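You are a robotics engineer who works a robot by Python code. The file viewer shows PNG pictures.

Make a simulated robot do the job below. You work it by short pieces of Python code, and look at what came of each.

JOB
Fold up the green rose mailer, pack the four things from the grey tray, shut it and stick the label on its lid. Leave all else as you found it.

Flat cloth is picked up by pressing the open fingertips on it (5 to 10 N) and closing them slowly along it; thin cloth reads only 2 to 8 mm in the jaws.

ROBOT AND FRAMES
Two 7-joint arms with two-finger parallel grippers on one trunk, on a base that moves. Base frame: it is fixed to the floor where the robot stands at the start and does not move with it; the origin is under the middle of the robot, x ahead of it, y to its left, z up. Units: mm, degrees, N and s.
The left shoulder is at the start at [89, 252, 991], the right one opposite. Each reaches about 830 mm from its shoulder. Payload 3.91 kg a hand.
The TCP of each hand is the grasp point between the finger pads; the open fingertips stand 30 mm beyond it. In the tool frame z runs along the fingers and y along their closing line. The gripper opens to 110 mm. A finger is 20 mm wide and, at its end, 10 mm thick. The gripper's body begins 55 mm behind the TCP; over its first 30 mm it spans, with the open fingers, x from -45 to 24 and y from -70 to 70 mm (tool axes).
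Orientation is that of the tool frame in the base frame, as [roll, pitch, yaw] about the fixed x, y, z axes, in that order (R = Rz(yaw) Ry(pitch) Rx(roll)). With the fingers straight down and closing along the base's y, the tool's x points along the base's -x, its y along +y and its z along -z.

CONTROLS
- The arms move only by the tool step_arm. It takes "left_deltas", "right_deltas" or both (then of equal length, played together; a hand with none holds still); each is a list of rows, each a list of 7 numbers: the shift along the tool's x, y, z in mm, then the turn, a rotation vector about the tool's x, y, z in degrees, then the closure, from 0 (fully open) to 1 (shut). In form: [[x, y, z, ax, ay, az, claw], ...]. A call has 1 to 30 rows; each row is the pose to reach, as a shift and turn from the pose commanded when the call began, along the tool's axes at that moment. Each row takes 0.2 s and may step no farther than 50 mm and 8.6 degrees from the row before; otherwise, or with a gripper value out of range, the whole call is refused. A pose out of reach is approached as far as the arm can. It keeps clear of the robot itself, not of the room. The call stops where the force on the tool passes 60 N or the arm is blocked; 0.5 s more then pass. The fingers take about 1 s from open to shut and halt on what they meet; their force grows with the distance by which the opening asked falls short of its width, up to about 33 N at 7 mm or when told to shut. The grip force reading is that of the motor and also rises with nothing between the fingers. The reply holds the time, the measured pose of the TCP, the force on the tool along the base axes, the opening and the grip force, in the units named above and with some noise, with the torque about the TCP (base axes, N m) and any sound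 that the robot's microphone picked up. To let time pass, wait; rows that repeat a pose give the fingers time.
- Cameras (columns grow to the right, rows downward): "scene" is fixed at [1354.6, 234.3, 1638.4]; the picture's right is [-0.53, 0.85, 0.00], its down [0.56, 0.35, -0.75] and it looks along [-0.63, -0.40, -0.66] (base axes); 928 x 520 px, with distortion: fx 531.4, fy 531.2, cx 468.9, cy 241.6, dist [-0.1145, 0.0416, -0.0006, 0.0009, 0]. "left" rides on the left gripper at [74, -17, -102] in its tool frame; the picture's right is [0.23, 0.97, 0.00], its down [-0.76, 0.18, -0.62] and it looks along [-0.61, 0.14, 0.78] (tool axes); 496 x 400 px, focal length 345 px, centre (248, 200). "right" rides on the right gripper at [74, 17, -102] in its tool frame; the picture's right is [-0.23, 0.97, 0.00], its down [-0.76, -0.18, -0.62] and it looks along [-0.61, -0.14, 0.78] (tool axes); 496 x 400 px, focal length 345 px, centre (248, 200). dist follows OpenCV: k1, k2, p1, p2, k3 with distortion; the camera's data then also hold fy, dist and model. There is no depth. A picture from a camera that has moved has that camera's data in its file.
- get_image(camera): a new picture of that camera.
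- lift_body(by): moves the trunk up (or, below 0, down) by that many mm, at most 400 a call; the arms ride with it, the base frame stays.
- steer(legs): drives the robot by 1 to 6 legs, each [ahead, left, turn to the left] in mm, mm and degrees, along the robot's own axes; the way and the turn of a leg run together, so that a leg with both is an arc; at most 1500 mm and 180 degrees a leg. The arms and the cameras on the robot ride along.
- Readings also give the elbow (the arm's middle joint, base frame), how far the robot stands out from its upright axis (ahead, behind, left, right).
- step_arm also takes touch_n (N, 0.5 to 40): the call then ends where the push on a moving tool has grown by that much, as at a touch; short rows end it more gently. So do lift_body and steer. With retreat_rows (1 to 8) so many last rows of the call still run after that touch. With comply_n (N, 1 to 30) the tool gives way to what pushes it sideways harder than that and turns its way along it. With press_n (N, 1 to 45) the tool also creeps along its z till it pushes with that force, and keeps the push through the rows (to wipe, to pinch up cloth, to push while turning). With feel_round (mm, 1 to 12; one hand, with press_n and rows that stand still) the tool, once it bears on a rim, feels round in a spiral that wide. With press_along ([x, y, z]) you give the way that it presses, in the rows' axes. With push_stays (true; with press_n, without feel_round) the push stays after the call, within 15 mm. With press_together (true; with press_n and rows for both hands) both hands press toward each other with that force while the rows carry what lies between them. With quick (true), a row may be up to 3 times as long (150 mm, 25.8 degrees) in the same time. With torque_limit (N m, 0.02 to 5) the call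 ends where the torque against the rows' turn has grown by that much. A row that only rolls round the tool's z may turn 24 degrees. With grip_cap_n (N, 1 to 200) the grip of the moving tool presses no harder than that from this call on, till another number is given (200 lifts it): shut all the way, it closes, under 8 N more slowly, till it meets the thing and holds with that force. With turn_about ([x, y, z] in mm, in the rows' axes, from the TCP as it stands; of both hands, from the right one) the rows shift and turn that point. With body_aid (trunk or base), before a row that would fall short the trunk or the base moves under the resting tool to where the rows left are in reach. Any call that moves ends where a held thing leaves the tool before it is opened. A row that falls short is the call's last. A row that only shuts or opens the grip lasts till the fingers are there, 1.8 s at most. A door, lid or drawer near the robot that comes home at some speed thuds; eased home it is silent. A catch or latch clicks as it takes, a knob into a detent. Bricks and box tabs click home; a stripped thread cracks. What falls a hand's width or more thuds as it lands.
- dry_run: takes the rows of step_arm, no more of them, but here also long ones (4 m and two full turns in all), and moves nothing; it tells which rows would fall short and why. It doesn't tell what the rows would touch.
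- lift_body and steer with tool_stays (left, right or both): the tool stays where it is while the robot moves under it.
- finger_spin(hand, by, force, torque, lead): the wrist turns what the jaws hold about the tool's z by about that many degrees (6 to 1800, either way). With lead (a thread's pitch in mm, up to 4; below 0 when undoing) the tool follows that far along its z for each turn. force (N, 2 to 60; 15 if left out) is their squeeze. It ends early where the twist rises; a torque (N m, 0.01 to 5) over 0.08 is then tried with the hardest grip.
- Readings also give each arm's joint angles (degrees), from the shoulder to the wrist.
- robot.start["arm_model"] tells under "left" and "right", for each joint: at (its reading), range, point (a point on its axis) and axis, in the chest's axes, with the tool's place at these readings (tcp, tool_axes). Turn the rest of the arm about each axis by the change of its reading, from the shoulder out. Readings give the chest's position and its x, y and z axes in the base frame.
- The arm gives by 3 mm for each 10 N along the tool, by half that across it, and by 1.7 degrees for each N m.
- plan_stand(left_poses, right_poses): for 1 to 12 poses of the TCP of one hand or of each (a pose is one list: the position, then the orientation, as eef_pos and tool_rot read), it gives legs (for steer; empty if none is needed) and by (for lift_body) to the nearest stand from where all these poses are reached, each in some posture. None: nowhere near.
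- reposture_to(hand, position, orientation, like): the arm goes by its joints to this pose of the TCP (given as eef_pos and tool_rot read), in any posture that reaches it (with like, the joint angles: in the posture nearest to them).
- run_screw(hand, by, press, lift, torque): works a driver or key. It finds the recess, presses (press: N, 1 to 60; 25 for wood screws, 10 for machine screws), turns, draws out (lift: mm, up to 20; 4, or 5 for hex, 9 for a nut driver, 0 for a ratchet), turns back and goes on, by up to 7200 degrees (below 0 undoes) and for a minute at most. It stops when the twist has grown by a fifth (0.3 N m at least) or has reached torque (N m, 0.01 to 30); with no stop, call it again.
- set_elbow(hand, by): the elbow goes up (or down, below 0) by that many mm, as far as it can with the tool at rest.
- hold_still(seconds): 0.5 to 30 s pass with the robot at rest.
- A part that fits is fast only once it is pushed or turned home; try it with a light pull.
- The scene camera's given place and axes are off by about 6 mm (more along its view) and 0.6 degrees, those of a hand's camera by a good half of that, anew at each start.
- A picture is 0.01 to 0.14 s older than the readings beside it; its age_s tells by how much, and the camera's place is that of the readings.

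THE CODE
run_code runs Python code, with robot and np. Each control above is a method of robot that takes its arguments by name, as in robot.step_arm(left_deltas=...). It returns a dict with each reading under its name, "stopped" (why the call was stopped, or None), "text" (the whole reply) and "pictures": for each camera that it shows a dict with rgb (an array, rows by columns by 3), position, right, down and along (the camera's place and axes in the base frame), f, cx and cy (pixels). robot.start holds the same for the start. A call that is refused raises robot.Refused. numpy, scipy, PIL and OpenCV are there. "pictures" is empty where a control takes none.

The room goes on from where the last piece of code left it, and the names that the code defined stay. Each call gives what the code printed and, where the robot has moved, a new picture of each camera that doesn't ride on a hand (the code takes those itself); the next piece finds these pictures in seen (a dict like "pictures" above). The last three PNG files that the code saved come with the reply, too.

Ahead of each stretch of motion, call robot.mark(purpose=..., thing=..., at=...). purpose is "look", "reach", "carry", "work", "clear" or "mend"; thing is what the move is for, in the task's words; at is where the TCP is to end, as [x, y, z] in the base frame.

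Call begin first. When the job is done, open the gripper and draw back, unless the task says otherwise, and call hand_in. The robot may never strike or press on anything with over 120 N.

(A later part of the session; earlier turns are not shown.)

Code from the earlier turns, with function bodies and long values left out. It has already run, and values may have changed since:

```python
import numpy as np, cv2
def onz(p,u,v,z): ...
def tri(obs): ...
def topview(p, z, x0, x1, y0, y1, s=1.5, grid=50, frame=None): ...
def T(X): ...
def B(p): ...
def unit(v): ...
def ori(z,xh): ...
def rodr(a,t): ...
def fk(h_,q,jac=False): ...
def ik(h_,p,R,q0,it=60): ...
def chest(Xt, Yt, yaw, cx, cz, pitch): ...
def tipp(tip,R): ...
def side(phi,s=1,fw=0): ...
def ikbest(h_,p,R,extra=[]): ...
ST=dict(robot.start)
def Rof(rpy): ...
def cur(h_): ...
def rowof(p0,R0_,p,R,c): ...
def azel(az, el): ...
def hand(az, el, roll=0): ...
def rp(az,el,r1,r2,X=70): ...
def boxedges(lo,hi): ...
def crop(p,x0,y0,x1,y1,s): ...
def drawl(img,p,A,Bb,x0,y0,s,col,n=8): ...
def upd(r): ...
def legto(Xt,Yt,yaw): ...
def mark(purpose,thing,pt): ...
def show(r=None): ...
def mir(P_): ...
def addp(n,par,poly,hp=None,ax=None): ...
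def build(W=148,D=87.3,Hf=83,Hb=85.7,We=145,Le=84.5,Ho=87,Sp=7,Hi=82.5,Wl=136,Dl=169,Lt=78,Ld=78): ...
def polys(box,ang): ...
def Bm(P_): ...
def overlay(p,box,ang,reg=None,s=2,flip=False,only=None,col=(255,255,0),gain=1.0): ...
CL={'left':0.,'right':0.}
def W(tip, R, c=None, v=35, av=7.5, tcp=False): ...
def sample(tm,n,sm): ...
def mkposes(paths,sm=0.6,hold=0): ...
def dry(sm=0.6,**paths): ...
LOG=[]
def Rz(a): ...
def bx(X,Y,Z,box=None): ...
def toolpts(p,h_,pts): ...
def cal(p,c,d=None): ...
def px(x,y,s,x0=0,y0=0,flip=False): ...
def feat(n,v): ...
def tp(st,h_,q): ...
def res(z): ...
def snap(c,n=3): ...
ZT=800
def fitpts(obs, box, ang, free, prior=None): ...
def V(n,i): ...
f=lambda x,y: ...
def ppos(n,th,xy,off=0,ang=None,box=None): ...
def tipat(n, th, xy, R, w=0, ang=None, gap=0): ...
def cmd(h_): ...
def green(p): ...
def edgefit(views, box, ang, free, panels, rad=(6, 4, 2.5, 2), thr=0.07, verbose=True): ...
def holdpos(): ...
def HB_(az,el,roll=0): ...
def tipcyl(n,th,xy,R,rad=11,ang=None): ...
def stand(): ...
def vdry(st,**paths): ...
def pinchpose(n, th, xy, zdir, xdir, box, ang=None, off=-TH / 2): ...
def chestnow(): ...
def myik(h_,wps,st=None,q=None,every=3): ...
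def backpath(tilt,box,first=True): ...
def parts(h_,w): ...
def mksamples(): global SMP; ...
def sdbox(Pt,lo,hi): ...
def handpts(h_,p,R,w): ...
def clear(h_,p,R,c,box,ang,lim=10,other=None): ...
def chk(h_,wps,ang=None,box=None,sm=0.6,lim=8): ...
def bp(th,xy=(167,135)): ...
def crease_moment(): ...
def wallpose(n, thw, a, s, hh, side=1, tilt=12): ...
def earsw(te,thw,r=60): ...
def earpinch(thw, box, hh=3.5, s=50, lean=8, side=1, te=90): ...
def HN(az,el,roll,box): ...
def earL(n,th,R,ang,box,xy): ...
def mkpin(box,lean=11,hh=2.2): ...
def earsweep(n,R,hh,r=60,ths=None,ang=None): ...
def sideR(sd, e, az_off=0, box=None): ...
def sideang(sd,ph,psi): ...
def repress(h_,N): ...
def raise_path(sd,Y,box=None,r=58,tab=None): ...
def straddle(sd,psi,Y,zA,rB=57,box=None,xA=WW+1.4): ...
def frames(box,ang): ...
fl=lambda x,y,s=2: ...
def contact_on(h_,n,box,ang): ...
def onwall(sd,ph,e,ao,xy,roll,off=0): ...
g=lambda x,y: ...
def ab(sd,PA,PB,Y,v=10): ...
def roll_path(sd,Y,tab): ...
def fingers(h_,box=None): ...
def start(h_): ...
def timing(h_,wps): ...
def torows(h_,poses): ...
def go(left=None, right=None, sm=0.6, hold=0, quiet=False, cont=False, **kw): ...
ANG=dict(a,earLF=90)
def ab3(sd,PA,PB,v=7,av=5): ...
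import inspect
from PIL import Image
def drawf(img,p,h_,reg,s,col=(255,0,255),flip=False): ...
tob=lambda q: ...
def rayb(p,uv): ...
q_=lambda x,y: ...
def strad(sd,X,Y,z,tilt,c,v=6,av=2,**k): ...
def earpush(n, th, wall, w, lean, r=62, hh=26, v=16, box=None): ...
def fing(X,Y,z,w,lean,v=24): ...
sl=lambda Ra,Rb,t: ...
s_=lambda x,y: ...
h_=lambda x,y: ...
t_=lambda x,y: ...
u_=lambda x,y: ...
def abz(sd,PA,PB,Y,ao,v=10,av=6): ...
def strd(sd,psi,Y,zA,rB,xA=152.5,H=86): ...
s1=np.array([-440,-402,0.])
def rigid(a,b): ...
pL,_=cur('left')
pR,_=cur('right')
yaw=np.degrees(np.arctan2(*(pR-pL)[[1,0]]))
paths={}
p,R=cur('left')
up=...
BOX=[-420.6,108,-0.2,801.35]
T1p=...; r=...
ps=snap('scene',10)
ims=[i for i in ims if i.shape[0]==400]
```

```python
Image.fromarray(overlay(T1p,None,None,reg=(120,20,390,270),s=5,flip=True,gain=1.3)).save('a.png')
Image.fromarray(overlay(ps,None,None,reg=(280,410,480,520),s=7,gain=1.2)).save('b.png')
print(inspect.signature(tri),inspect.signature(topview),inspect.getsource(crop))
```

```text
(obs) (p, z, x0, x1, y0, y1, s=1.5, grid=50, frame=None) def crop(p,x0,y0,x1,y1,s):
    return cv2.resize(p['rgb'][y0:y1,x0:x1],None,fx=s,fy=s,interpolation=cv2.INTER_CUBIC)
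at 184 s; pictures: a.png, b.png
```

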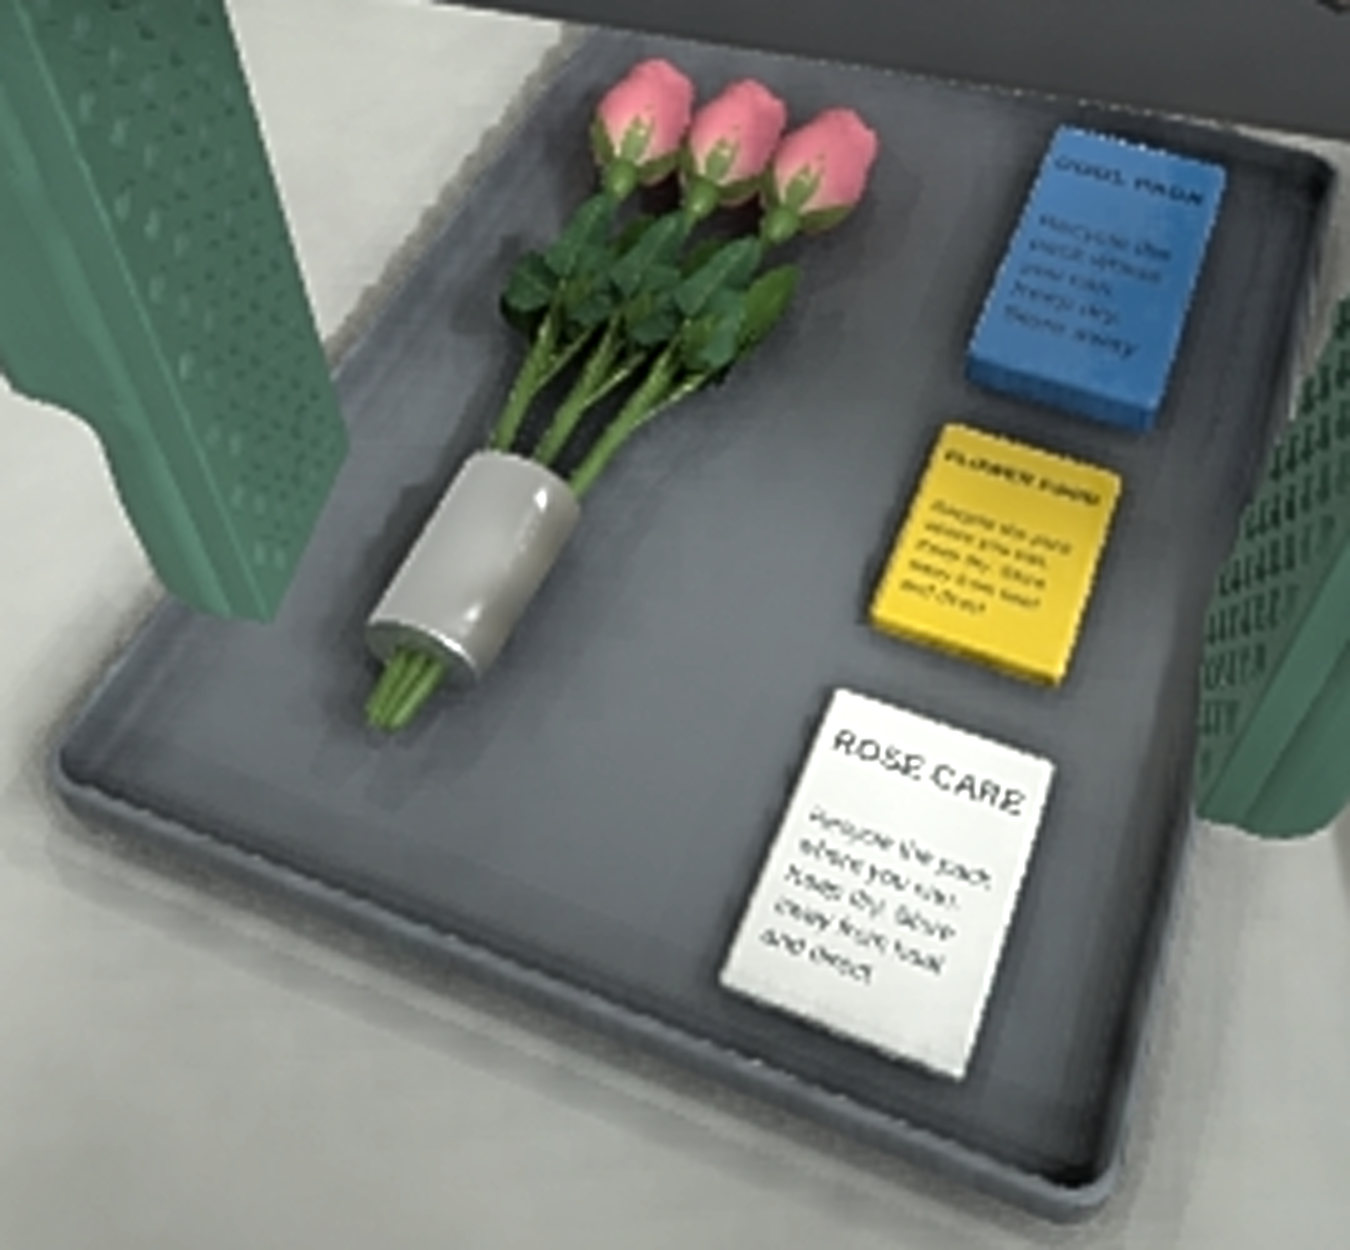

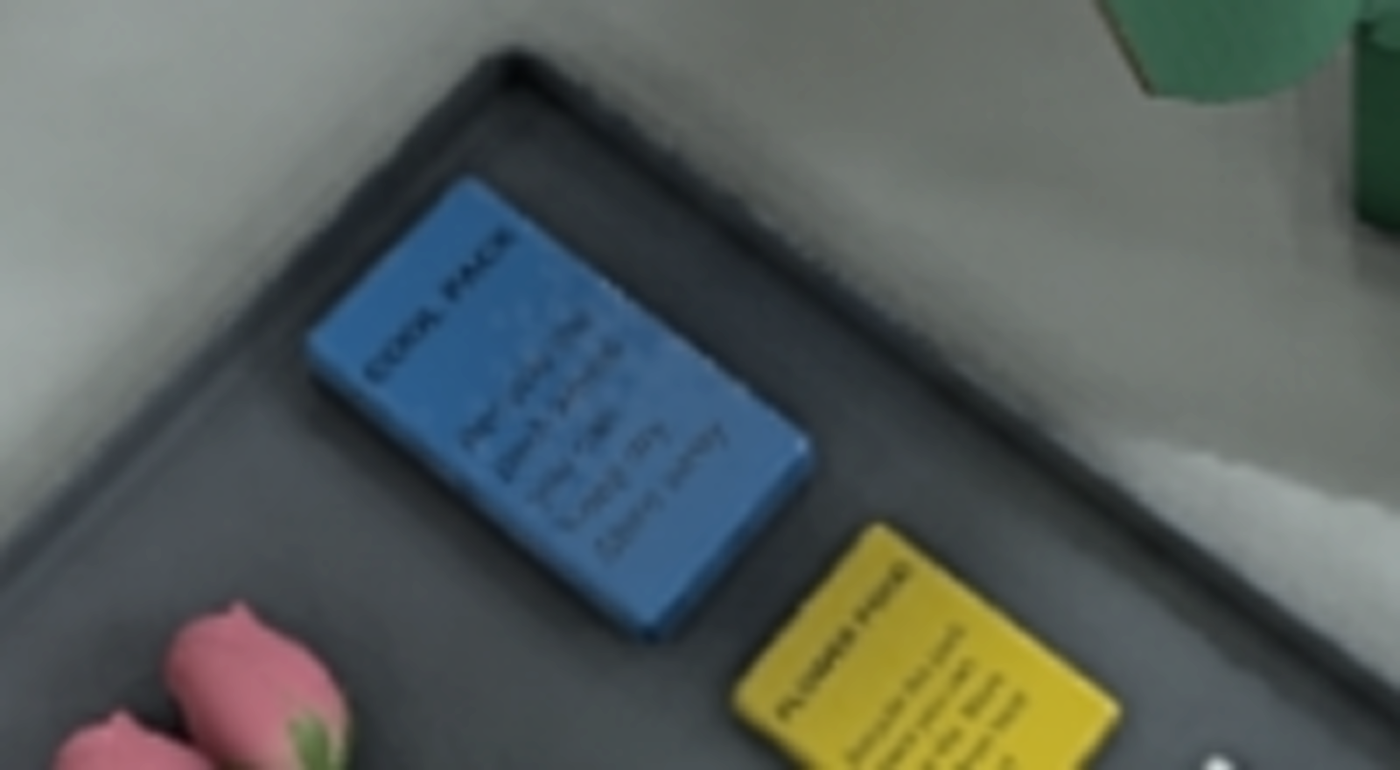

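```python
lf=lambda x,y:(390-x/5-.5,270-y/5-.5)
sc=lambda x,y:(280+x/7-.5,410+y/7-.5)
def tri2(a,b):
    (o1,d1),(o2,d2)=rayb(*a),rayb(*b);t=np.linalg.lstsq(np.array([d1,-d2]).T,o2-o1,rcond=None)[0];q1,q2=o1+t[0]*d1,o2+t[1]*d2
    return (q1*.7+q2*.3-[0,0,ZT]).round(1),np.linalg.norm(q1-q2).round(1)
def onzt(p,uv,z): return (T(onz(p,*uv,ZT+z))-[0,0,ZT]).round(1)
for nm,a,b in (('pack TL',(1060,124),(303,342)),('pack TR',(1229,168),(468,172)),('pack BR',(1156,408),(815,443)),('pack BL',(967,353),(645,625)),
   ('food TL',(948,422),(730,700)),('food TR',(1123,478),(876,518)),('food BR',(1059,677),(1125,711)),('care TR',(1058,765),(1216,755)),('rose3',(845,108),(237,603)),('rose2',(752,80),(118,713)),('tray',(1335,165),(513,45))):
    print(nm,tri2((T1p,lf(*a)),(ps,sc(*b))))
```

```text
pack TL (array([-689.8,  410. ,   18. ]), np.float64(2.2))
pack TR (array([-637.5,  394. ,   17.6]), np.float64(2.9))
pack BR (array([-671.7,  288.3,   18.6]), np.float64(3.0))
pack BL (array([-722.3,  307.5,   15.3]), np.float64(1.4))
food TL (array([-728.2,  284.9,   10.3]), np.float64(3.3))
food TR (array([-680.1,  270.9,    8.4]), np.float64(2.2))
food BR (array([-703. ,  202.4,   12.9]), np.float64(3.3))
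care TR (array([-703.6,  181.5,    6.9]), np.float64(3.3))
rose3 (array([-759.5,  383.1,   41.4]), np.float64(3.4))
rose2 (array([-788.6,  395.4,   40.3]), np.float64(3.5))
tray (array([-603.1,  399.4,   17.1]), np.float64(3.0))
at 184 s; pictures: none, as the robot has not moved
```

```python
def rect(p,uvs,z):
    Pq=np.array([onzt(p,uv,z) for uv in uvs]);c=Pq.mean(0);u=(Pq[0]+Pq[1]-Pq[2]-Pq[3])/2;v=(Pq[1]+Pq[2]-Pq[0]-Pq[3])/2
    ang=np.degrees(np.arctan2(-u[0],u[1]));ang2=np.degrees(np.arctan2(v[1],v[0]))
    return c.round(1),np.linalg.norm(u).round(1),np.linalg.norm(v).round(1),ang.round(1),ang2.round(1)
IT={'pack':([(1060,124),(1229,168),(1156,408),(967,353)],19),'food':([(948,422),(1123,478),(1059,677),(869,616)],10),'care':([(836,686),(1058,765),(964,1080),(718,978)],7)}
for k,(uv,z) in IT.items(): print(k,rect(T1p,[lf(*a) for a in uv],z))
def hgt(p,top,bot,z):
    q=onzt(p,top,z);o,d=rayb(p,bot);t=((q[:2]-o[:2])@d[:2])/(d[:2]@d[:2]);return round(o[2]+t*d[2]-ZT,1)
print(hgt(T1p,lf(1156,408),lf(1148,433),19),hgt(T1p,lf(967,353),lf(965,378),19),hgt(T1p,lf(1059,677),lf(1056,688),10),hgt(T1p,lf(869,616),lf(868,629),10))
print('tray',[onzt(T1p,lf(*a),18) for a in((1335,165),(1110,1205),(55,770),(590,28))],hgt(T1p,lf(500,960),lf(505,990),18))
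for nm,a,z in(('sleeve front L',(367,630),19),('sleeve front R',(478,675),19),('sleeve back L',(468,462),19),('sleeve back R',(580,505),19),('stem end',(390,720),19),('rose1 tip',(660,60),35),('rose3 tip',(850,108),35),('rose1 left',(590,130),22),('rose3 right',(877,160),22),('leaf L',(500,290),25),('leaf R',(800,280),25)):
    print(nm,onzt(T1p,lf(*a),z))
```

```text
pack (array([-680. ,  348.6,   19. ]), np.float64(109.9), np.float64(54.4), np.float64(-17.7), np.float64(-17.3))
food (array([-714.2,  244.7,   10. ]), np.float64(69.6), np.float64(49.5), np.float64(-18.1), np.float64(-17.5))
care (array([-741.7,  152.5,    7. ]), np.float64(80.0), np.float64(56.1), np.float64(-17.7), np.float64(-18.1))
8.4 8.7 5.0 4.2
tray [array([-602.5,  398.7,   18. ]), array([-701.1,   79.8,   18. ]), array([-934.9,  154.3,   18. ]), array([-847.1,  446. ,   18. ])] 2.4
sleeve front L [-871.8  197.4   19. ]
sleeve front R [-842.8  187.1   19. ]
sleeve back L [-856.2  251.9   19. ]
sleeve back R [-824.9  240.3   19. ]
stem end [-861.3  173.2   19. ]
rose1 tip [-819.6  408.6   35. ]
rose3 tip [-758.5  390.6   35. ]
rose1 left [-839.9  387.4   22. ]
rose3 right [-748.8  381.9   22. ]
leaf L [-856.5  310.7   25. ]
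leaf R [-771.  323.   25.]
at 184 s; pictures: none, as the robot has not moved
```

```python
HD=-17.7
def gp(c,z,lean,w,back=0,az=HD,v=30):
    d=Rz(az)@[0,1,0];return W(np.array([c[0],c[1],z])-d*back,hand(az,90-lean,180),1-w/110,v=v)
PK=(-680,348.6);FD=(-714.2,244.7);CR=(-741.7,152.5);RS=(-849,219)
for nm,w_ in(('pack',gp(PK,8,15,77,10)),('pack10',gp(PK,8,10,77,15)),('food',gp(FD,4,0,72)),('food5',gp(FD,4,5,72)),('care',gp(CR,4,0,78)),('roses',gp(RS,8,5,60)),('pre',gp(PK,130,17,77,50))):
    print(nm,end=' ');dry(left=[w_])
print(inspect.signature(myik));print([j['range'] for j in robot.start['arm_model']['left']['joints']] if 'joints' in robot.start['arm_model']['left'] else robot.start['arm_model']['left'].keys())
```

```text
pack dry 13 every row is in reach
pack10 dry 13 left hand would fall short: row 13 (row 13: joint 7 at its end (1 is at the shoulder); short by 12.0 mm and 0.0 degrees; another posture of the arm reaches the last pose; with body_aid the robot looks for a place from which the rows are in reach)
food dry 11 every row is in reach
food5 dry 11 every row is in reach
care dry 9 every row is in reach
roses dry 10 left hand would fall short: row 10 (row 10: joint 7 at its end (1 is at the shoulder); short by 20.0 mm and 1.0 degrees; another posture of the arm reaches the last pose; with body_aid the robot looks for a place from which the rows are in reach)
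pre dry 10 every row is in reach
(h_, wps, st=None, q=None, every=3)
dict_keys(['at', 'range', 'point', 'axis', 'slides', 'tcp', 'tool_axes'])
at 184 s; pictures: scene
```

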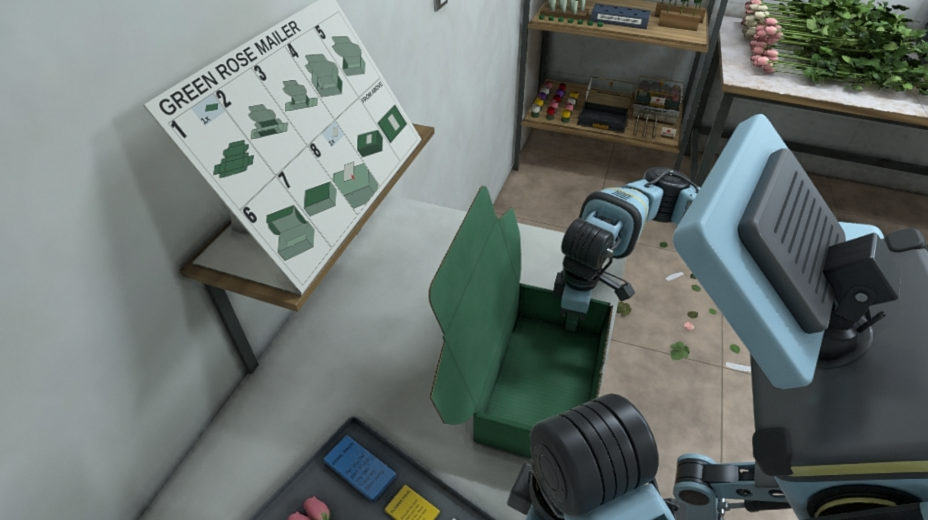

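```python
pre=gp(PK,135,18,77,60)
mark('reach','cool pack',gp(PK,8,18,77,10)['p'])
r=go(left=[dict(pre,v=40)])
T2p=snap('left',6)
Image.fromarray(overlay(T2p,None,None,s=2,flip=True,gain=1.2)).save('a.png')
```

```text
left tcp [-702.3  282.8  964.3] tip [-699.6  291.6  135.8] z [ 0.09  0.29 -0.95] F [0.8 0.2 0.3] w 77.0 g 0.0 q [ 143   34  -91   67  -85   86 -164]
right tcp [-276.8   84.5  832.7] tip [-276.9   84.5    2.7] z [-0. -0. -1.] F [-0.6  0.8  0.8] w 9.1 g 33.2 q [ 119   40  -75  112  -91  101 -110]
t 186.0 ["left joints allow a turn about the tool's z of: [0.0, -340.0]"]
at 186 s; pictures: scene, a.png
```

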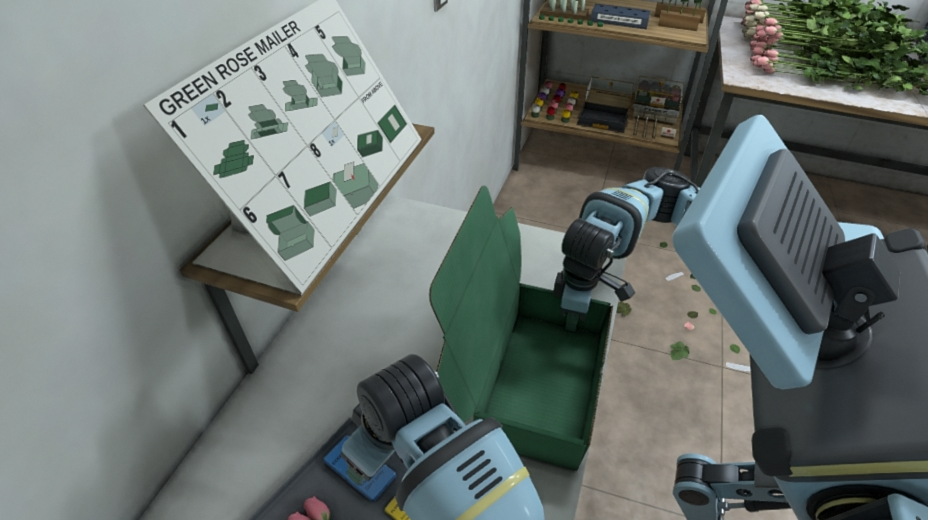

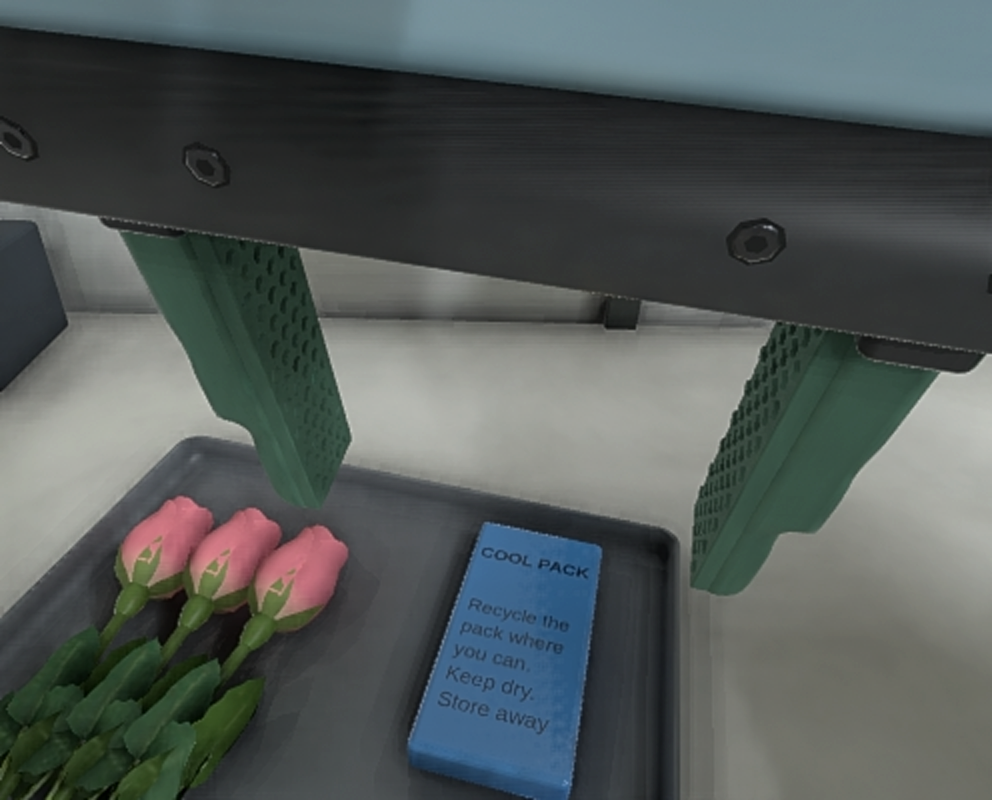

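```python
f2=lambda x,y:(496-x/2-.5,400-y/2-.5)
for nm,a,b in(('TL',(1060,124),(483,521)),('TR',(1229,168),(603,546)),('BL',(967,353),(409,742)),('BLbot',(965,378),(412,768)),('tray',(1335,165),(678,533)),('rose3',(845,108),(322,526))):
    print(nm,tri2((T2p,f2(*b)),(T1p,lf(*a))))
print('case',onzt(T2p,f2(68,323),0),onzt(T2p,f2(0,388),0),hgt(T2p,f2(68,323),f2(35,222),0))
print('tray BL',onzt(T2p,f2(188,438),18))
print(rect(T2p,[f2(483,521),f2(603,546),f2(572,783),f2(409,742)],18))
```

```text
TL (array([-690. ,  403.6,   23.1]), np.float64(0.8))
TR (array([-639.9,  383.5,   26.7]), np.float64(0.4))
BL (array([-721.3,  308.2,   14.4]), np.float64(0.8))
BLbot (array([-720.6,  302. ,   10. ]), np.float64(2.2))
tray (array([-604. ,  392.1,   24.6]), np.float64(2.3))
rose3 (array([-759.2,  396.1,   29.2]), np.float64(1.6))
case [-959.7  625.5    0. ] [-965.   543.8    0. ] 71.8
tray BL [-835.7  471.4   18. ]
(array([-679. ,  349.1,   18. ]), np.float64(107.1), np.float64(54.7), np.float64(-17.5), np.float64(-17.5))
at 186 s; pictures: none, as the robot has not moved
```

```python
ps=snap('scene',5)
b2,a2=edgefit([ps],BOX,dict(ANG),['x','y','yaw','lid','front'],['lid','tuck','dustL','dustR','front','base','outL','back'],rad=(6,4,2.5,2))
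BOX=b2;ANG.update(lid=a2['lid'],front=85)
Image.fromarray(overlay(ps,BOX,ANG,reg=(340,170,640,490),s=3,gain=1.5)).save('b.png')
print('elbow',T(ST['left_elbow'])-[0,0,ZT],'wrist',cur('left')[0]-190*cur('left')[1][:,2]-[0,0,ZT]);print((polys(BOX,ANG)['dustL']-[0,0,ZT]).round())
PK=(-679.5,348.8)
g1=[gp(PK,60,18,77,14,v=30),gp(PK,8.5,18,77,3,v=18)]
def inbox(X,Y,z,lean,w,az=0,v=35): return W(bx(X,Y,z),Rz(BOX[2])@hand(az,90-lean,180),None if w is None else 1-w/110,v=v)
c1=[dict(gp(PK,50,18,55,12,v=20),c=None),W(np.array([-725,230,120.]),hand(-15,72,180),None,v=40),W(np.array([-690,120,135.]),hand(-8,72,180),None,v=40),inbox(-150,0,130,18,None,v=40),inbox(-80,2,100,18,None,v=30),inbox(-75,2,30,18,None,v=28),inbox(-75,2,9,18,None,v=12)]
chk('left',g1+c1,lim=22);print(dry(left=g1),dry(left=g1+c1))
```

```text
{'x': -424.5, 'y': 106.2, 'yaw': 0.7, 'lid': -15.9, 'front': 88.2} rms 0.26 {'tuck': 29, 'dustL': 6, 'dustR': 18, 'front': 30, 'base': 8, 'outL': 16}
elbow [-859.1439987   -38.00315124  270.7       ] wrist [-719.5527538   226.98418341  345.10266136]
[[-562.  194.   89.]
 [-577.  194.   91.]
 [-597.  197.  101.]
 [-617.  202.  121.]
 [-640.  212.  156.]
 [-640.  230.  217.]
 [-563.  239.  243.]]
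0 [-267.  203.  111.] {'body:dustL': 16}
1 [-262.  217.   87.] {'body:dustL': 16}
3 [-255.  236.   45.] {'wrist:dustL': 21}
4 [-254.  239.   28.] {'wrist:dustL': 21}
5 [-253.  241.   17.] {'wrist:dustL': 21, 'fing:table': 14}
6 [-254.  239.   26.] {'wrist:dustL': 21}
7 [-256.  233.   44.] {'wrist:dustL': 21}
8 [-264.  213.   63.] {'body:dustL': 18}
9 [-276.  183.   83.] {'body:dustL': 18}
10 [-288.  153.  103.] {'body:dustL': 21}
19 [-97.   2. 106.] {'fing:outL': 15, 'fing:spL': 14, 'fing:inL': 14}
20 [-81.   2.  87.] {'fing:earLF': 19, 'fing:outL': 19, 'fing:spL': 12, 'fing:inL': 12}
21 [-77.   2.  62.] {'fing:earLF': 14, 'fing:earLB': 20, 'fing:outL': 17, 'fing:spL': 10, 'fing:inL': 10}
22 [-76.   2.  37.] {'fing:earLF': 15, 'fing:earLB': 15, 'fing:outL': 18, 'fing:spL': 12, 'fing:inL': 12}
23 [-75.   2.  21.] {'fing:base': 17, 'fing:earLF': 16, 'body:earLF': 18, 'fing:earLB': 16, 'fing:outL': 19, 'body:outL': 18, 'fing:spL': 13, 'body:spL': 13, 'fing:inL': 13, 'body:inL': 13, 'fing:table': 18}
24 [-75.   2.   9.] {'fing:base': 6, 'fing:earLF': 16, 'body:earLF': 13, 'fing:earLB': 16, 'fing:outL': 19, 'body:outL': 15, 'fing:spL': 13, 'body:spL': 9, 'fing:inL': 13, 'body:inL': 9, 'fing:table': 6}
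dry 6 every row is in reach
dry 25 every row is in reach
True True
at 186 s; pictures: scene, b.png
```

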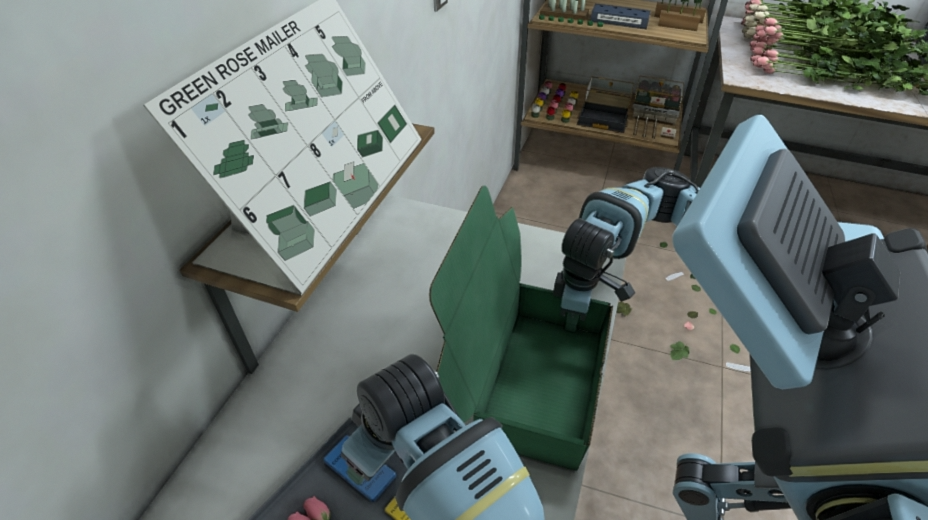

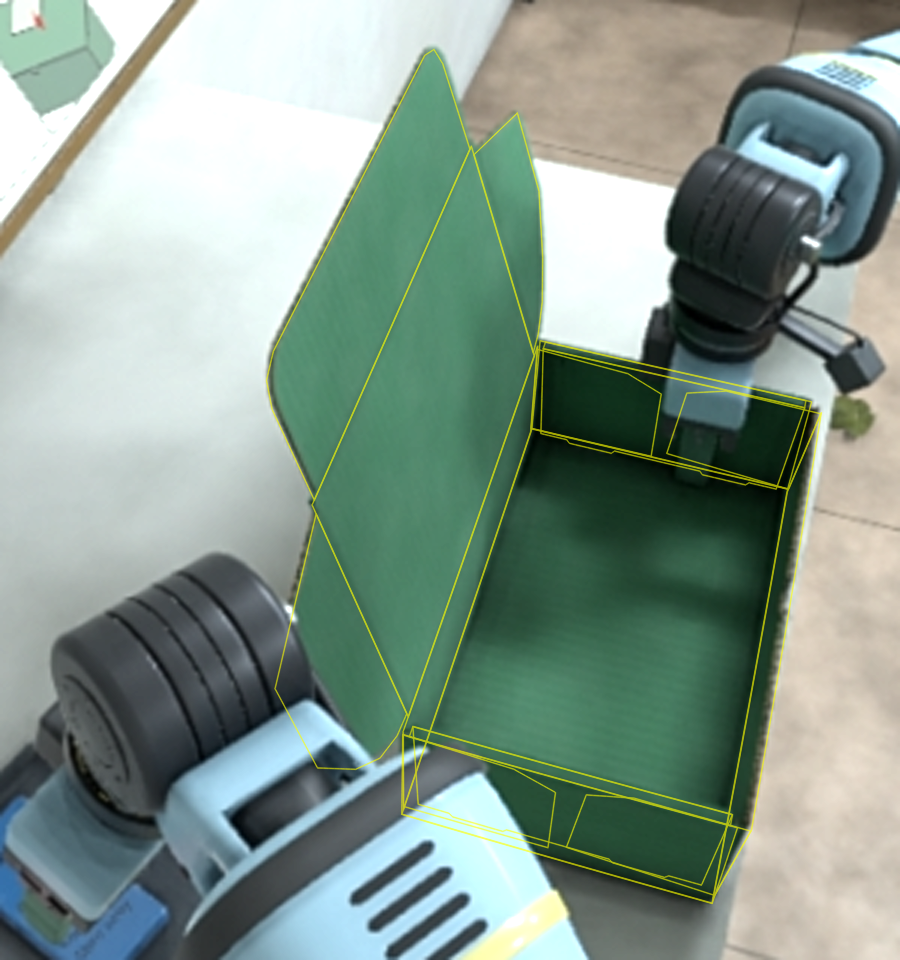

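```python
BOX=[-422,108,0.4,801.35]
def flap(sd,th,dl,s=45,h=108,beta=40,w=0,v=25,av=6.5,box=None,off=0,back=0):
    # hand in the dust flap's plane, closing across it, camera toward the lid's hinge side
    box=box or BOX;n='dustR' if sd>0 else 'dustL';a=dict(ANG,lid=dl);a[n]=th;Rf,t=frames(box,a)[n];b=np.radians(beta)
    d=np.array([-sd*np.cos(b),-np.sin(b),0]);R_=Rf@ori(d,[0,-1,0])
    tip=Rf@np.array([sd*(136.3+s),172.6+h,off])+t-[0,0,ZT]-back*R_[:,2]
    return W(tip,R_,1-w/110,v=v,av=av)
for beta in(25,40,50):
  print('beta',beta)
  for sd,h_2 in((1,'right'),(-1,'left')):
    seq=[flap(sd,35,-16,beta=beta,back=60,w=40),flap(sd,35,-16,beta=beta,w=30),flap(sd,60,-14,beta=beta),flap(sd,85,-2,beta=beta),flap(sd,96,15,beta=beta),flap(sd,96,30,beta=beta),flap(sd,96,46,beta=beta)]
    p,R=cur(h_2);st=[dict(p=p+[0,0,110],R=R,c=.7,v=40,av=7)] if sd>0 else [inbox(-140,-30,150,10,40)]
    print([w_['R'][:,2].round(2) for w_ in (seq[0],seq[-1])],end=' ');dry(**{h_2:st+seq})
```

```text
beta 25
[array([-0.75,  0.37, -0.55]), array([0.09, 0.93, 0.35])] dry 33 right hand would fall short: row 12, 13, 14, 15, 16, 26, 27, 28, 29, 30 (row 12: joint 7 at its end (1 is at the shoulder); short by 4.0 mm and 2.0 degrees; another posture of the arm reaches the last pose; with body_aid the robot looks for a place from which the rows are in reach)
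[array([ 0.74,  0.38, -0.55]), array([-0.1 ,  0.93,  0.35])] dry 36 left hand would fall short: row 15, 16, 17, 29, 30 (row 15: joint 7 at its end (1 is at the shoulder); short by 9.0 mm and 3.0 degrees; another posture of the arm reaches the last pose; with body_aid the robot looks for a place from which the rows are in reach)
beta 40
[array([-0.63,  0.23, -0.74]), array([0.07, 0.99, 0.09])] dry 31 right hand would fall short: row 12, 13, 14, 15, 16, 27, 28, 29, 30 (row 12: joint 7 at its end (1 is at the shoulder); short by 13.0 mm and 5.0 degrees; the last pose is in reach with the trunk moved by 50.0 mm; with body_aid the robot looks for a place from which the rows are in reach)
[array([ 0.63,  0.24, -0.74]), array([-0.09,  0.99,  0.09])] dry 35 left hand would fall short: row 15, 16, 29 (row 15: joint 7 at its end (1 is at the shoulder); short by 10.0 mm and 3.0 degrees; another posture of the arm reaches the last pose; with body_aid the robot looks for a place from which the rows are in reach)
beta 50
[array([-0.53,  0.13, -0.84]), array([ 0.06,  0.99, -0.08])] dry 31 right hand would fall short: row 11, 12, 13, 14, 15, 28, 29, 30 (row 11: joint 7 at its end (1 is at the shoulder); short by 7.0 mm and 2.0 degrees; the last pose is in reach with the trunk moved by 100.0 mm; with body_aid the robot looks for a place from which the rows are in reach)
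[array([ 0.53,  0.14, -0.84]), array([-0.07,  0.99, -0.08])] dry 35 left hand would fall short: row 14, 15, 16, 29, 30 (row 14: joint 7 at its end (1 is at the shoulder); short by 6.0 mm and 2.0 degrees; the last pose is in reach with the trunk moved by 50.0 mm; with body_aid the robot looks for a place from which the rows are in reach)
at 186 s; pictures: scene
```

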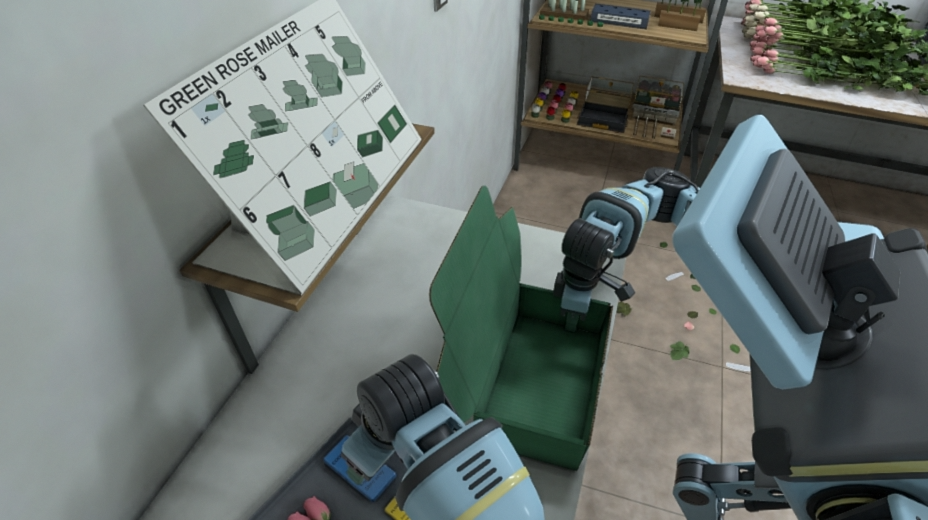

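```python
def flap(sd,th,dl,s=45,h=108,beta=40,w=0,v=25,av=6.5,box=None,off=0,back=0):
    # hand in the dust flap's plane, closing across it, camera toward the tuck
    box=box or BOX;n='dustR' if sd>0 else 'dustL';a=dict(ANG,lid=dl);a[n]=th;Rf,t=frames(box,a)[n];b=np.radians(beta)
    d=np.array([-sd*np.cos(b),-np.sin(b),0]);R_=Rf@ori(d,[0,1,0])
    tip=Rf@np.array([sd*(136.3+s),172.6+h,off])+t-[0,0,ZT]-back*R_[:,2]
    return W(tip,R_,1-w/110,v=v,av=av)
def dry1(st,**paths):
    import io,contextlib
    b=io.StringIO()
    with contextlib.redirect_stdout(b): ok=vdry(st,**paths)
    return b.getvalue().strip()[:170]
print(stand())
for st in(stand(),np.array([-425,-450,0.]),np.array([-425,-490,0.])):
 for beta in(30,42):
  print('stand',st.round(),'beta',beta)
  for sd,h_2 in((1,'right'),(-1,'left')):
    seq=[flap(sd,35,-16,beta=beta,back=60,w=40),flap(sd,35,-16,beta=beta,w=30),flap(sd,60,-14,beta=beta),flap(sd,85,-2,beta=beta),flap(sd,96,15,beta=beta),flap(sd,96,30,beta=beta),flap(sd,96,46,beta=beta)]
    st_=[inbox(146,-25,115,0,30,v=45),inbox(190,-20,170,0,30,az=-70,v=45)] if sd>0 else [inbox(-140,-30,150,10,40,az=60,v=45),inbox(-140,-30,180,0,40,az=120,v=45)]
    print('  ',h_2,dry1(st,**{h_2:st_+seq}))
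```

```text
[-4.39591948e+02 -4.06966411e+02  3.00000000e-01]
stand [-440. -407.    0.] beta 30
   right dry 43 right hand would fall short: row 27, 28, 29, 30 (row 27: joint 4 at its end (1 is at the shoulder); short by 7.0 mm and 3.0 degrees; the last pose is in reach with
   left dry 46 left hand would fall short: row 30 (row 30: joint 1, 4, 6 at its end (1 is at the shoulder); short by 18.0 mm and 10.0 degrees; another posture of the arm reaches 
stand [-440. -407.    0.] beta 42
   right dry 42 right hand would fall short: row 28, 29, 30 (row 28: joint 4 at its end (1 is at the shoulder); short by 8.0 mm and 3.0 degrees; the last pose is in reach with the
   left dry 44 left hand would fall short: row 29, 30 (row 29: joint 4, 6 at its end (1 is at the shoulder); short by 11.0 mm and 4.0 degrees; another posture of the arm reaches 
stand [-425. -450.    0.] beta 30
   right dry 43 right hand would fall short: row 30 (row 30: joint 3, 5, 6 at its end (1 is at the shoulder); short by 11.0 mm and 6.0 degrees; another posture of the arm reaches 
   left dry 46 left hand would fall short: row 30 (row 30: joint 3, 6 at its end (1 is at the shoulder); short by 11.0 mm and 4.0 degrees; another posture of the arm reaches the 
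stand [-425. -450.    0.] beta 42
   right dry 42 every row is in reach
   left dry 44 every row is in reach
stand [-425. -490.    0.] beta 30
   right dry 44 right hand would fall short: row 30 (row 30: joint 3, 5 at its end (1 is at the shoulder); short by 17.0 mm and 9.0 degrees; another posture of the arm reaches the
   left dry 46 left hand would fall short: row 30 (row 30: joint 3, 5 at its end (1 is at the shoulder); short by 9.0 mm and 3.0 degrees; another posture of the arm reaches the l
stand [-425. -490.    0.] beta 42
   right dry 42 every row is in reach
   left dry 44 every row is in reach
at 186 s; pictures: scene
```

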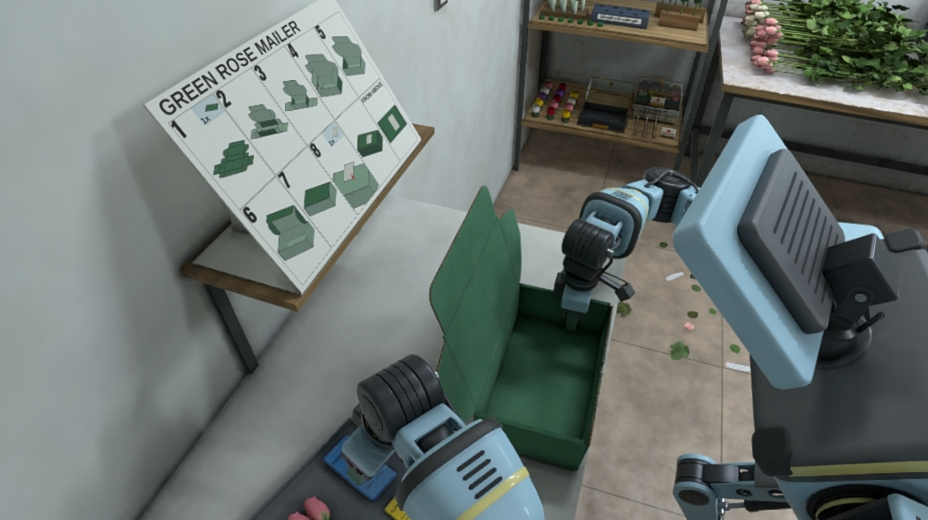

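```python
g1=[gp(PK,60,18,77,14,v=30),gp(PK,8.5,18,77,3,v=18),dict(gp(PK,8.5,18,77,3),t=0.6)]
mark('reach','cool pack',g1[-1]['p'])
r=go(left=g1,sm=0.4,quiet=True)
p,R=cur('left');print((p+30*R[:,2]-[0,0,ZT]).round(1),ST['left_contact_force'],r['stopped'])
r=upd(robot.step_arm(left_deltas=[[0,0,0,0,0,0,1.0]],grip_cap_n=18));CL['left']=1.0;show(r)
Image.fromarray(overlay(snap('left'),None,None,s=2,flip=True,gain=1.2)).save('a.png')
```

```text
[-680.9  344.6    9.9] [-0.5, 0.5, 0.2] None
left tcp [-683.6  335.4  838.3] tip [-680.8  344.5    9.8] z [ 0.09  0.3  -0.95] F [ 0.9 -0.1 -0.2] w 54.7 g 16.0 q [ 130   26  -93   54  -90   73 -170]
right tcp [-276.7   84.6  832.7] tip [-276.9   84.5    2.7] z [-0. -0. -1.] F [-0.1  0.2  1.1] w 9.1 g 33.1 q [ 119   40  -75  112  -91  101 -110]
t 189.2 ['left_mean force: [0.16, 0.21, -0.04]', 'right_mean force: [-0.13, -0.03, 0.65]', "left joints allow a turn about the tool's z of: [0.0, -340.0]"]
at 189 s; pictures: scene, a.png
```

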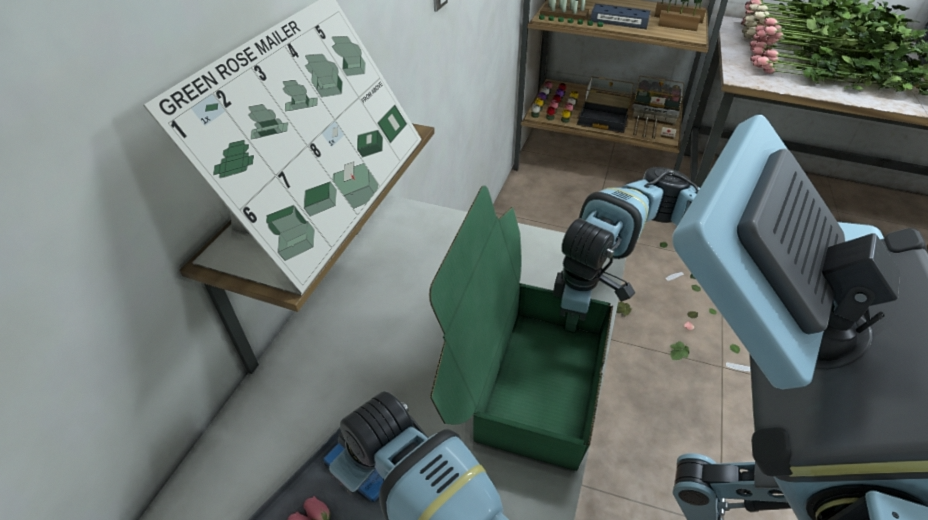

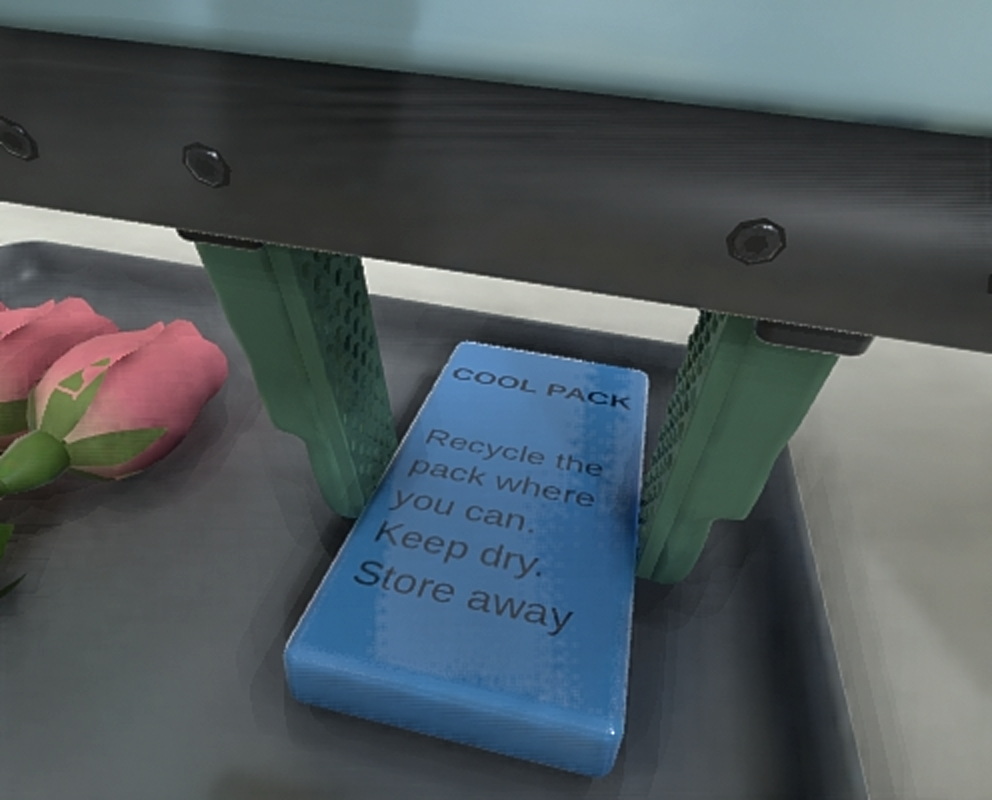

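```python
pl=snap('left',4)
for z in(16,18,20,22): print(z,rect(pl,[f2(458,340),f2(651,371),f2(621,738),f2(283,647)],z),hgt(pl,f2(450,690),f2(447,738),z))
c1=[dict(gp(PK,50,18,55,14,v=20),c=None),W(np.array([-728,230,120.]),hand(-15,72,180),None,v=42),W(np.array([-695,120,138.]),hand(-8,72,180),None,v=42),inbox(-155,0,135,18,None,v=42),inbox(-82,0,102,18,None,v=34),inbox(-78,0,35,18,None,v=28),inbox(-78,0,10,18,None,v=11)]
p,R=cur('right')
RW=flap(1,35,-16,beta=42,back=75,w=40,v=40,av=7.5)
cr=[dict(p=p+[0,0,1],R=R,c=1-24/110,v=10,av=5,t=2),dict(p=p+[0,0,50],R=R,c=1-26/110,v=25,av=5),inbox(148,-25,112,0,30,v=35),inbox(200,-15,170,0,36,az=-45,v=45),RW]
chk('right',cr,lim=6);print(tob(RW['p']+30*RW['R'][:,2]))
if dry(left=c1,right=cr):
    mark('carry','cool pack into the mailer',c1[-1]['p'])
    r=go(left=c1,right=cr,hold=1)
    pl=snap('left')
    Image.fromarray(overlay(pl,BOX,ANG,s=2,flip=True,gain=1.2,only=['base','front','back','inL'])).save('a.png')
```

```text
16 (array([-679.4,  353.1,   16. ]), np.float64(112.7), np.float64(56.6), np.float64(-17.7), np.float64(-17.8)) 2.4
18 (array([-679.9,  350.7,   18. ]), np.float64(110.5), np.float64(55.5), np.float64(-17.8), np.float64(-17.8)) 4.6
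20 (array([-680.3,  348.3,   20. ]), np.float64(108.2), np.float64(54.3), np.float64(-17.8), np.float64(-17.9)) 7.0
22 (array([-680.8,  345.9,   22. ]), np.float64(105.9), np.float64(53.2), np.float64(-17.7), np.float64(-17.8)) 9.3
0 [145. -24.   3.] {'fing:base': 2, 'fing:earRF': 5, 'body:earRF': 4, 'fing:outR': 2, 'body:outR': 0, 'fing:spR': 3, 'body:spR': 0, 'fing:inR': 3, 'body:inR': 0, 'fing:table': 3}
1 [145. -24.   8.] {'body:outR': 5, 'body:spR': 5, 'body:inR': 5}
[218.8  77.9 254.4]
dry 25 every row is in reach
STOPPED: stopped in row 8 (left hand): the held thing left the tool; the commanded pose is now the measured one
left tcp [-722.3  242.4  934.9] tip [-720.   251.4  106.4] z [ 0.07  0.3  -0.95] F [-0.   0.7 -0.4] w 23.8 g 0.1 q [ 141   44  -91   83  -88   84 -156]
right tcp [-265.7   84.2  947.9] tip [-265.8   84.1  117.9] z [-0. -0. -1.] F [ 0.5  1.  -0.3] w 31.7 g 0.0 q [ 141   40  -82  106  -74  103 -106]
t 191.2 ["left joints allow a turn about the tool's z of: [10.0, -330.0]", "right joints allow a turn about the tool's z of: [280.0, -60.0]", 'stopped in row 8 (left hand): the held thing left the tool; the commanded pose is now the measured one']
at 191 s; pictures: scene, a.png
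```

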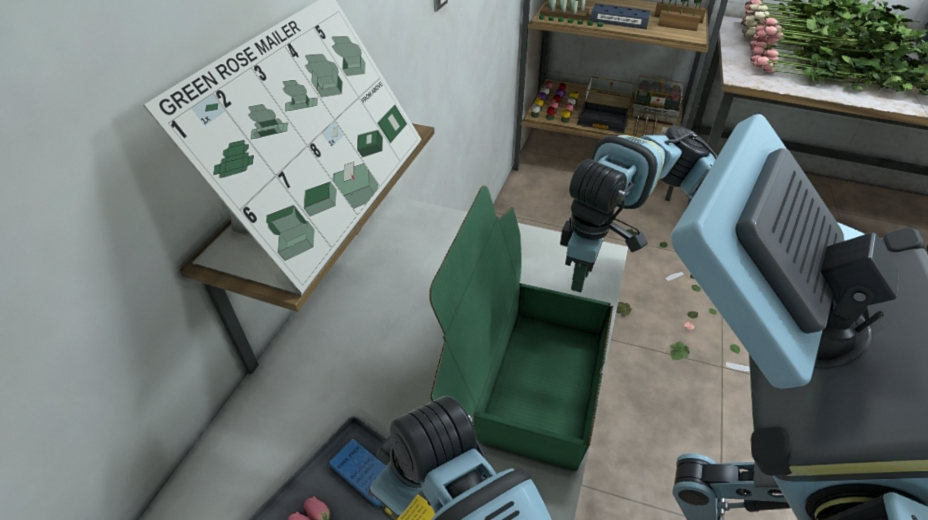

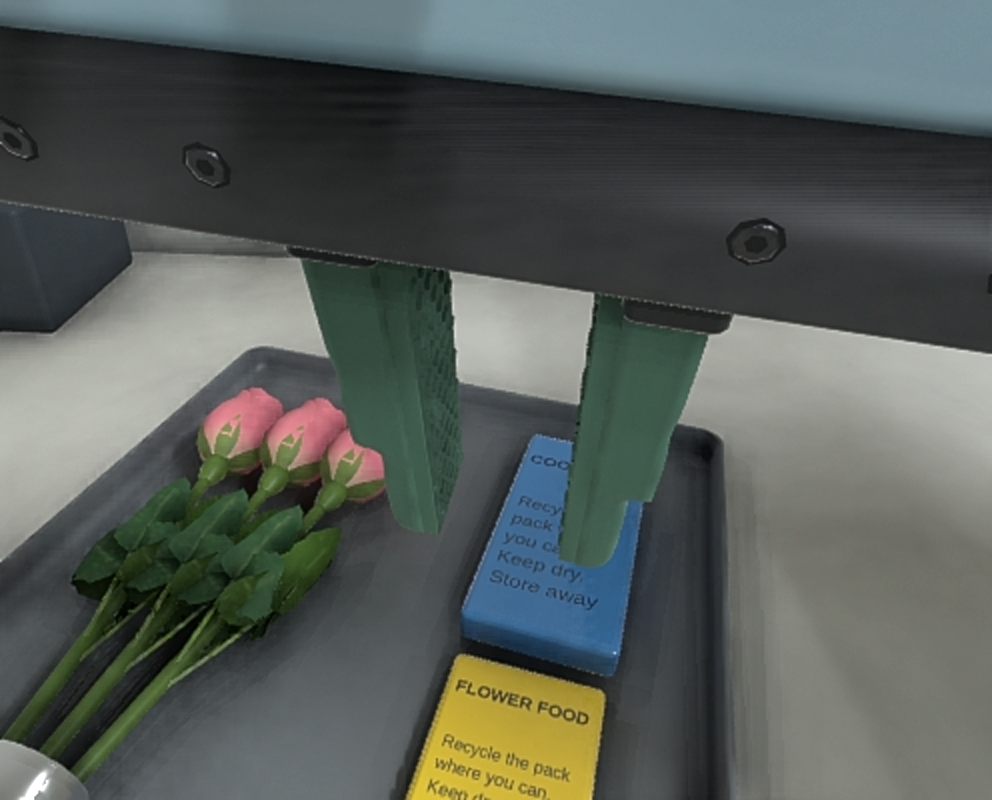

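```python
print(LOG[-1][-400:])
pl=snap('left',6);T3p=pl
print(rect(pl,[f2(533,435),f2(650,453),f2(619,652),f2(462,620)],19))
print([onzt(pl,f2(*a),19) for a in((533,435),(619,652),(462,620))])
print('food',[onzt(pl,f2(*a),10) for a in((456,653),(606,689))])
for nm,a,b in(('food TL',(456,653),(948,422)),('food TR',(606,689),(1123,478))): print(nm,tri2((pl,f2(*a)),(T1p,lf(*b))))
print('case',onzt(pl,f2(133,261),0),onzt(pl,f2(53,333),0))
Image.fromarray(overlay(pl,None,None,reg=(150,20,300,200),s=6,flip=True,gain=1.3)).save('a.png')
```

```text
ut the tool's z of: [280.0, -60.0]
trunk travel left (down, up): [-249.0, 266.0]
robot x, y, heading: [719.7, 561.3, -76.0]
stands out: [678.0, 321.0, 530.0, 512.0]
chest position: [741.4, 488.8, 1000.9]
chest axes: [[0.1942, -0.7815, -0.5929], [0.9705, 0.2412, 0.0001], [0.1429, -0.5754, 0.8053]]
stopped in row 8 (left hand): the held thing left the tool; the commanded pose is now the measured one
(array([-683.2,  335.5,   19. ]), np.float64(110.9), np.float64(53.5), np.float64(-18.7), np.float64(-13.9))
[array([-691.8,  394.3,   19. ]), array([-675.4,  276.4,   19. ]), array([-726.6,  289.6,   19. ])]
food [array([-728.4,  283.2,   10. ]), array([-679.8,  269. ,   10. ])]
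food TL (array([-729. ,  273. ,   24.2]), np.float64(0.5))
food TR (array([-681.3,  265.5,   15.3]), np.float64(0.0))
case [-960.6  625.1    0. ] [-966.2  514.9    0. ]
at 192 s; pictures: a.png
```

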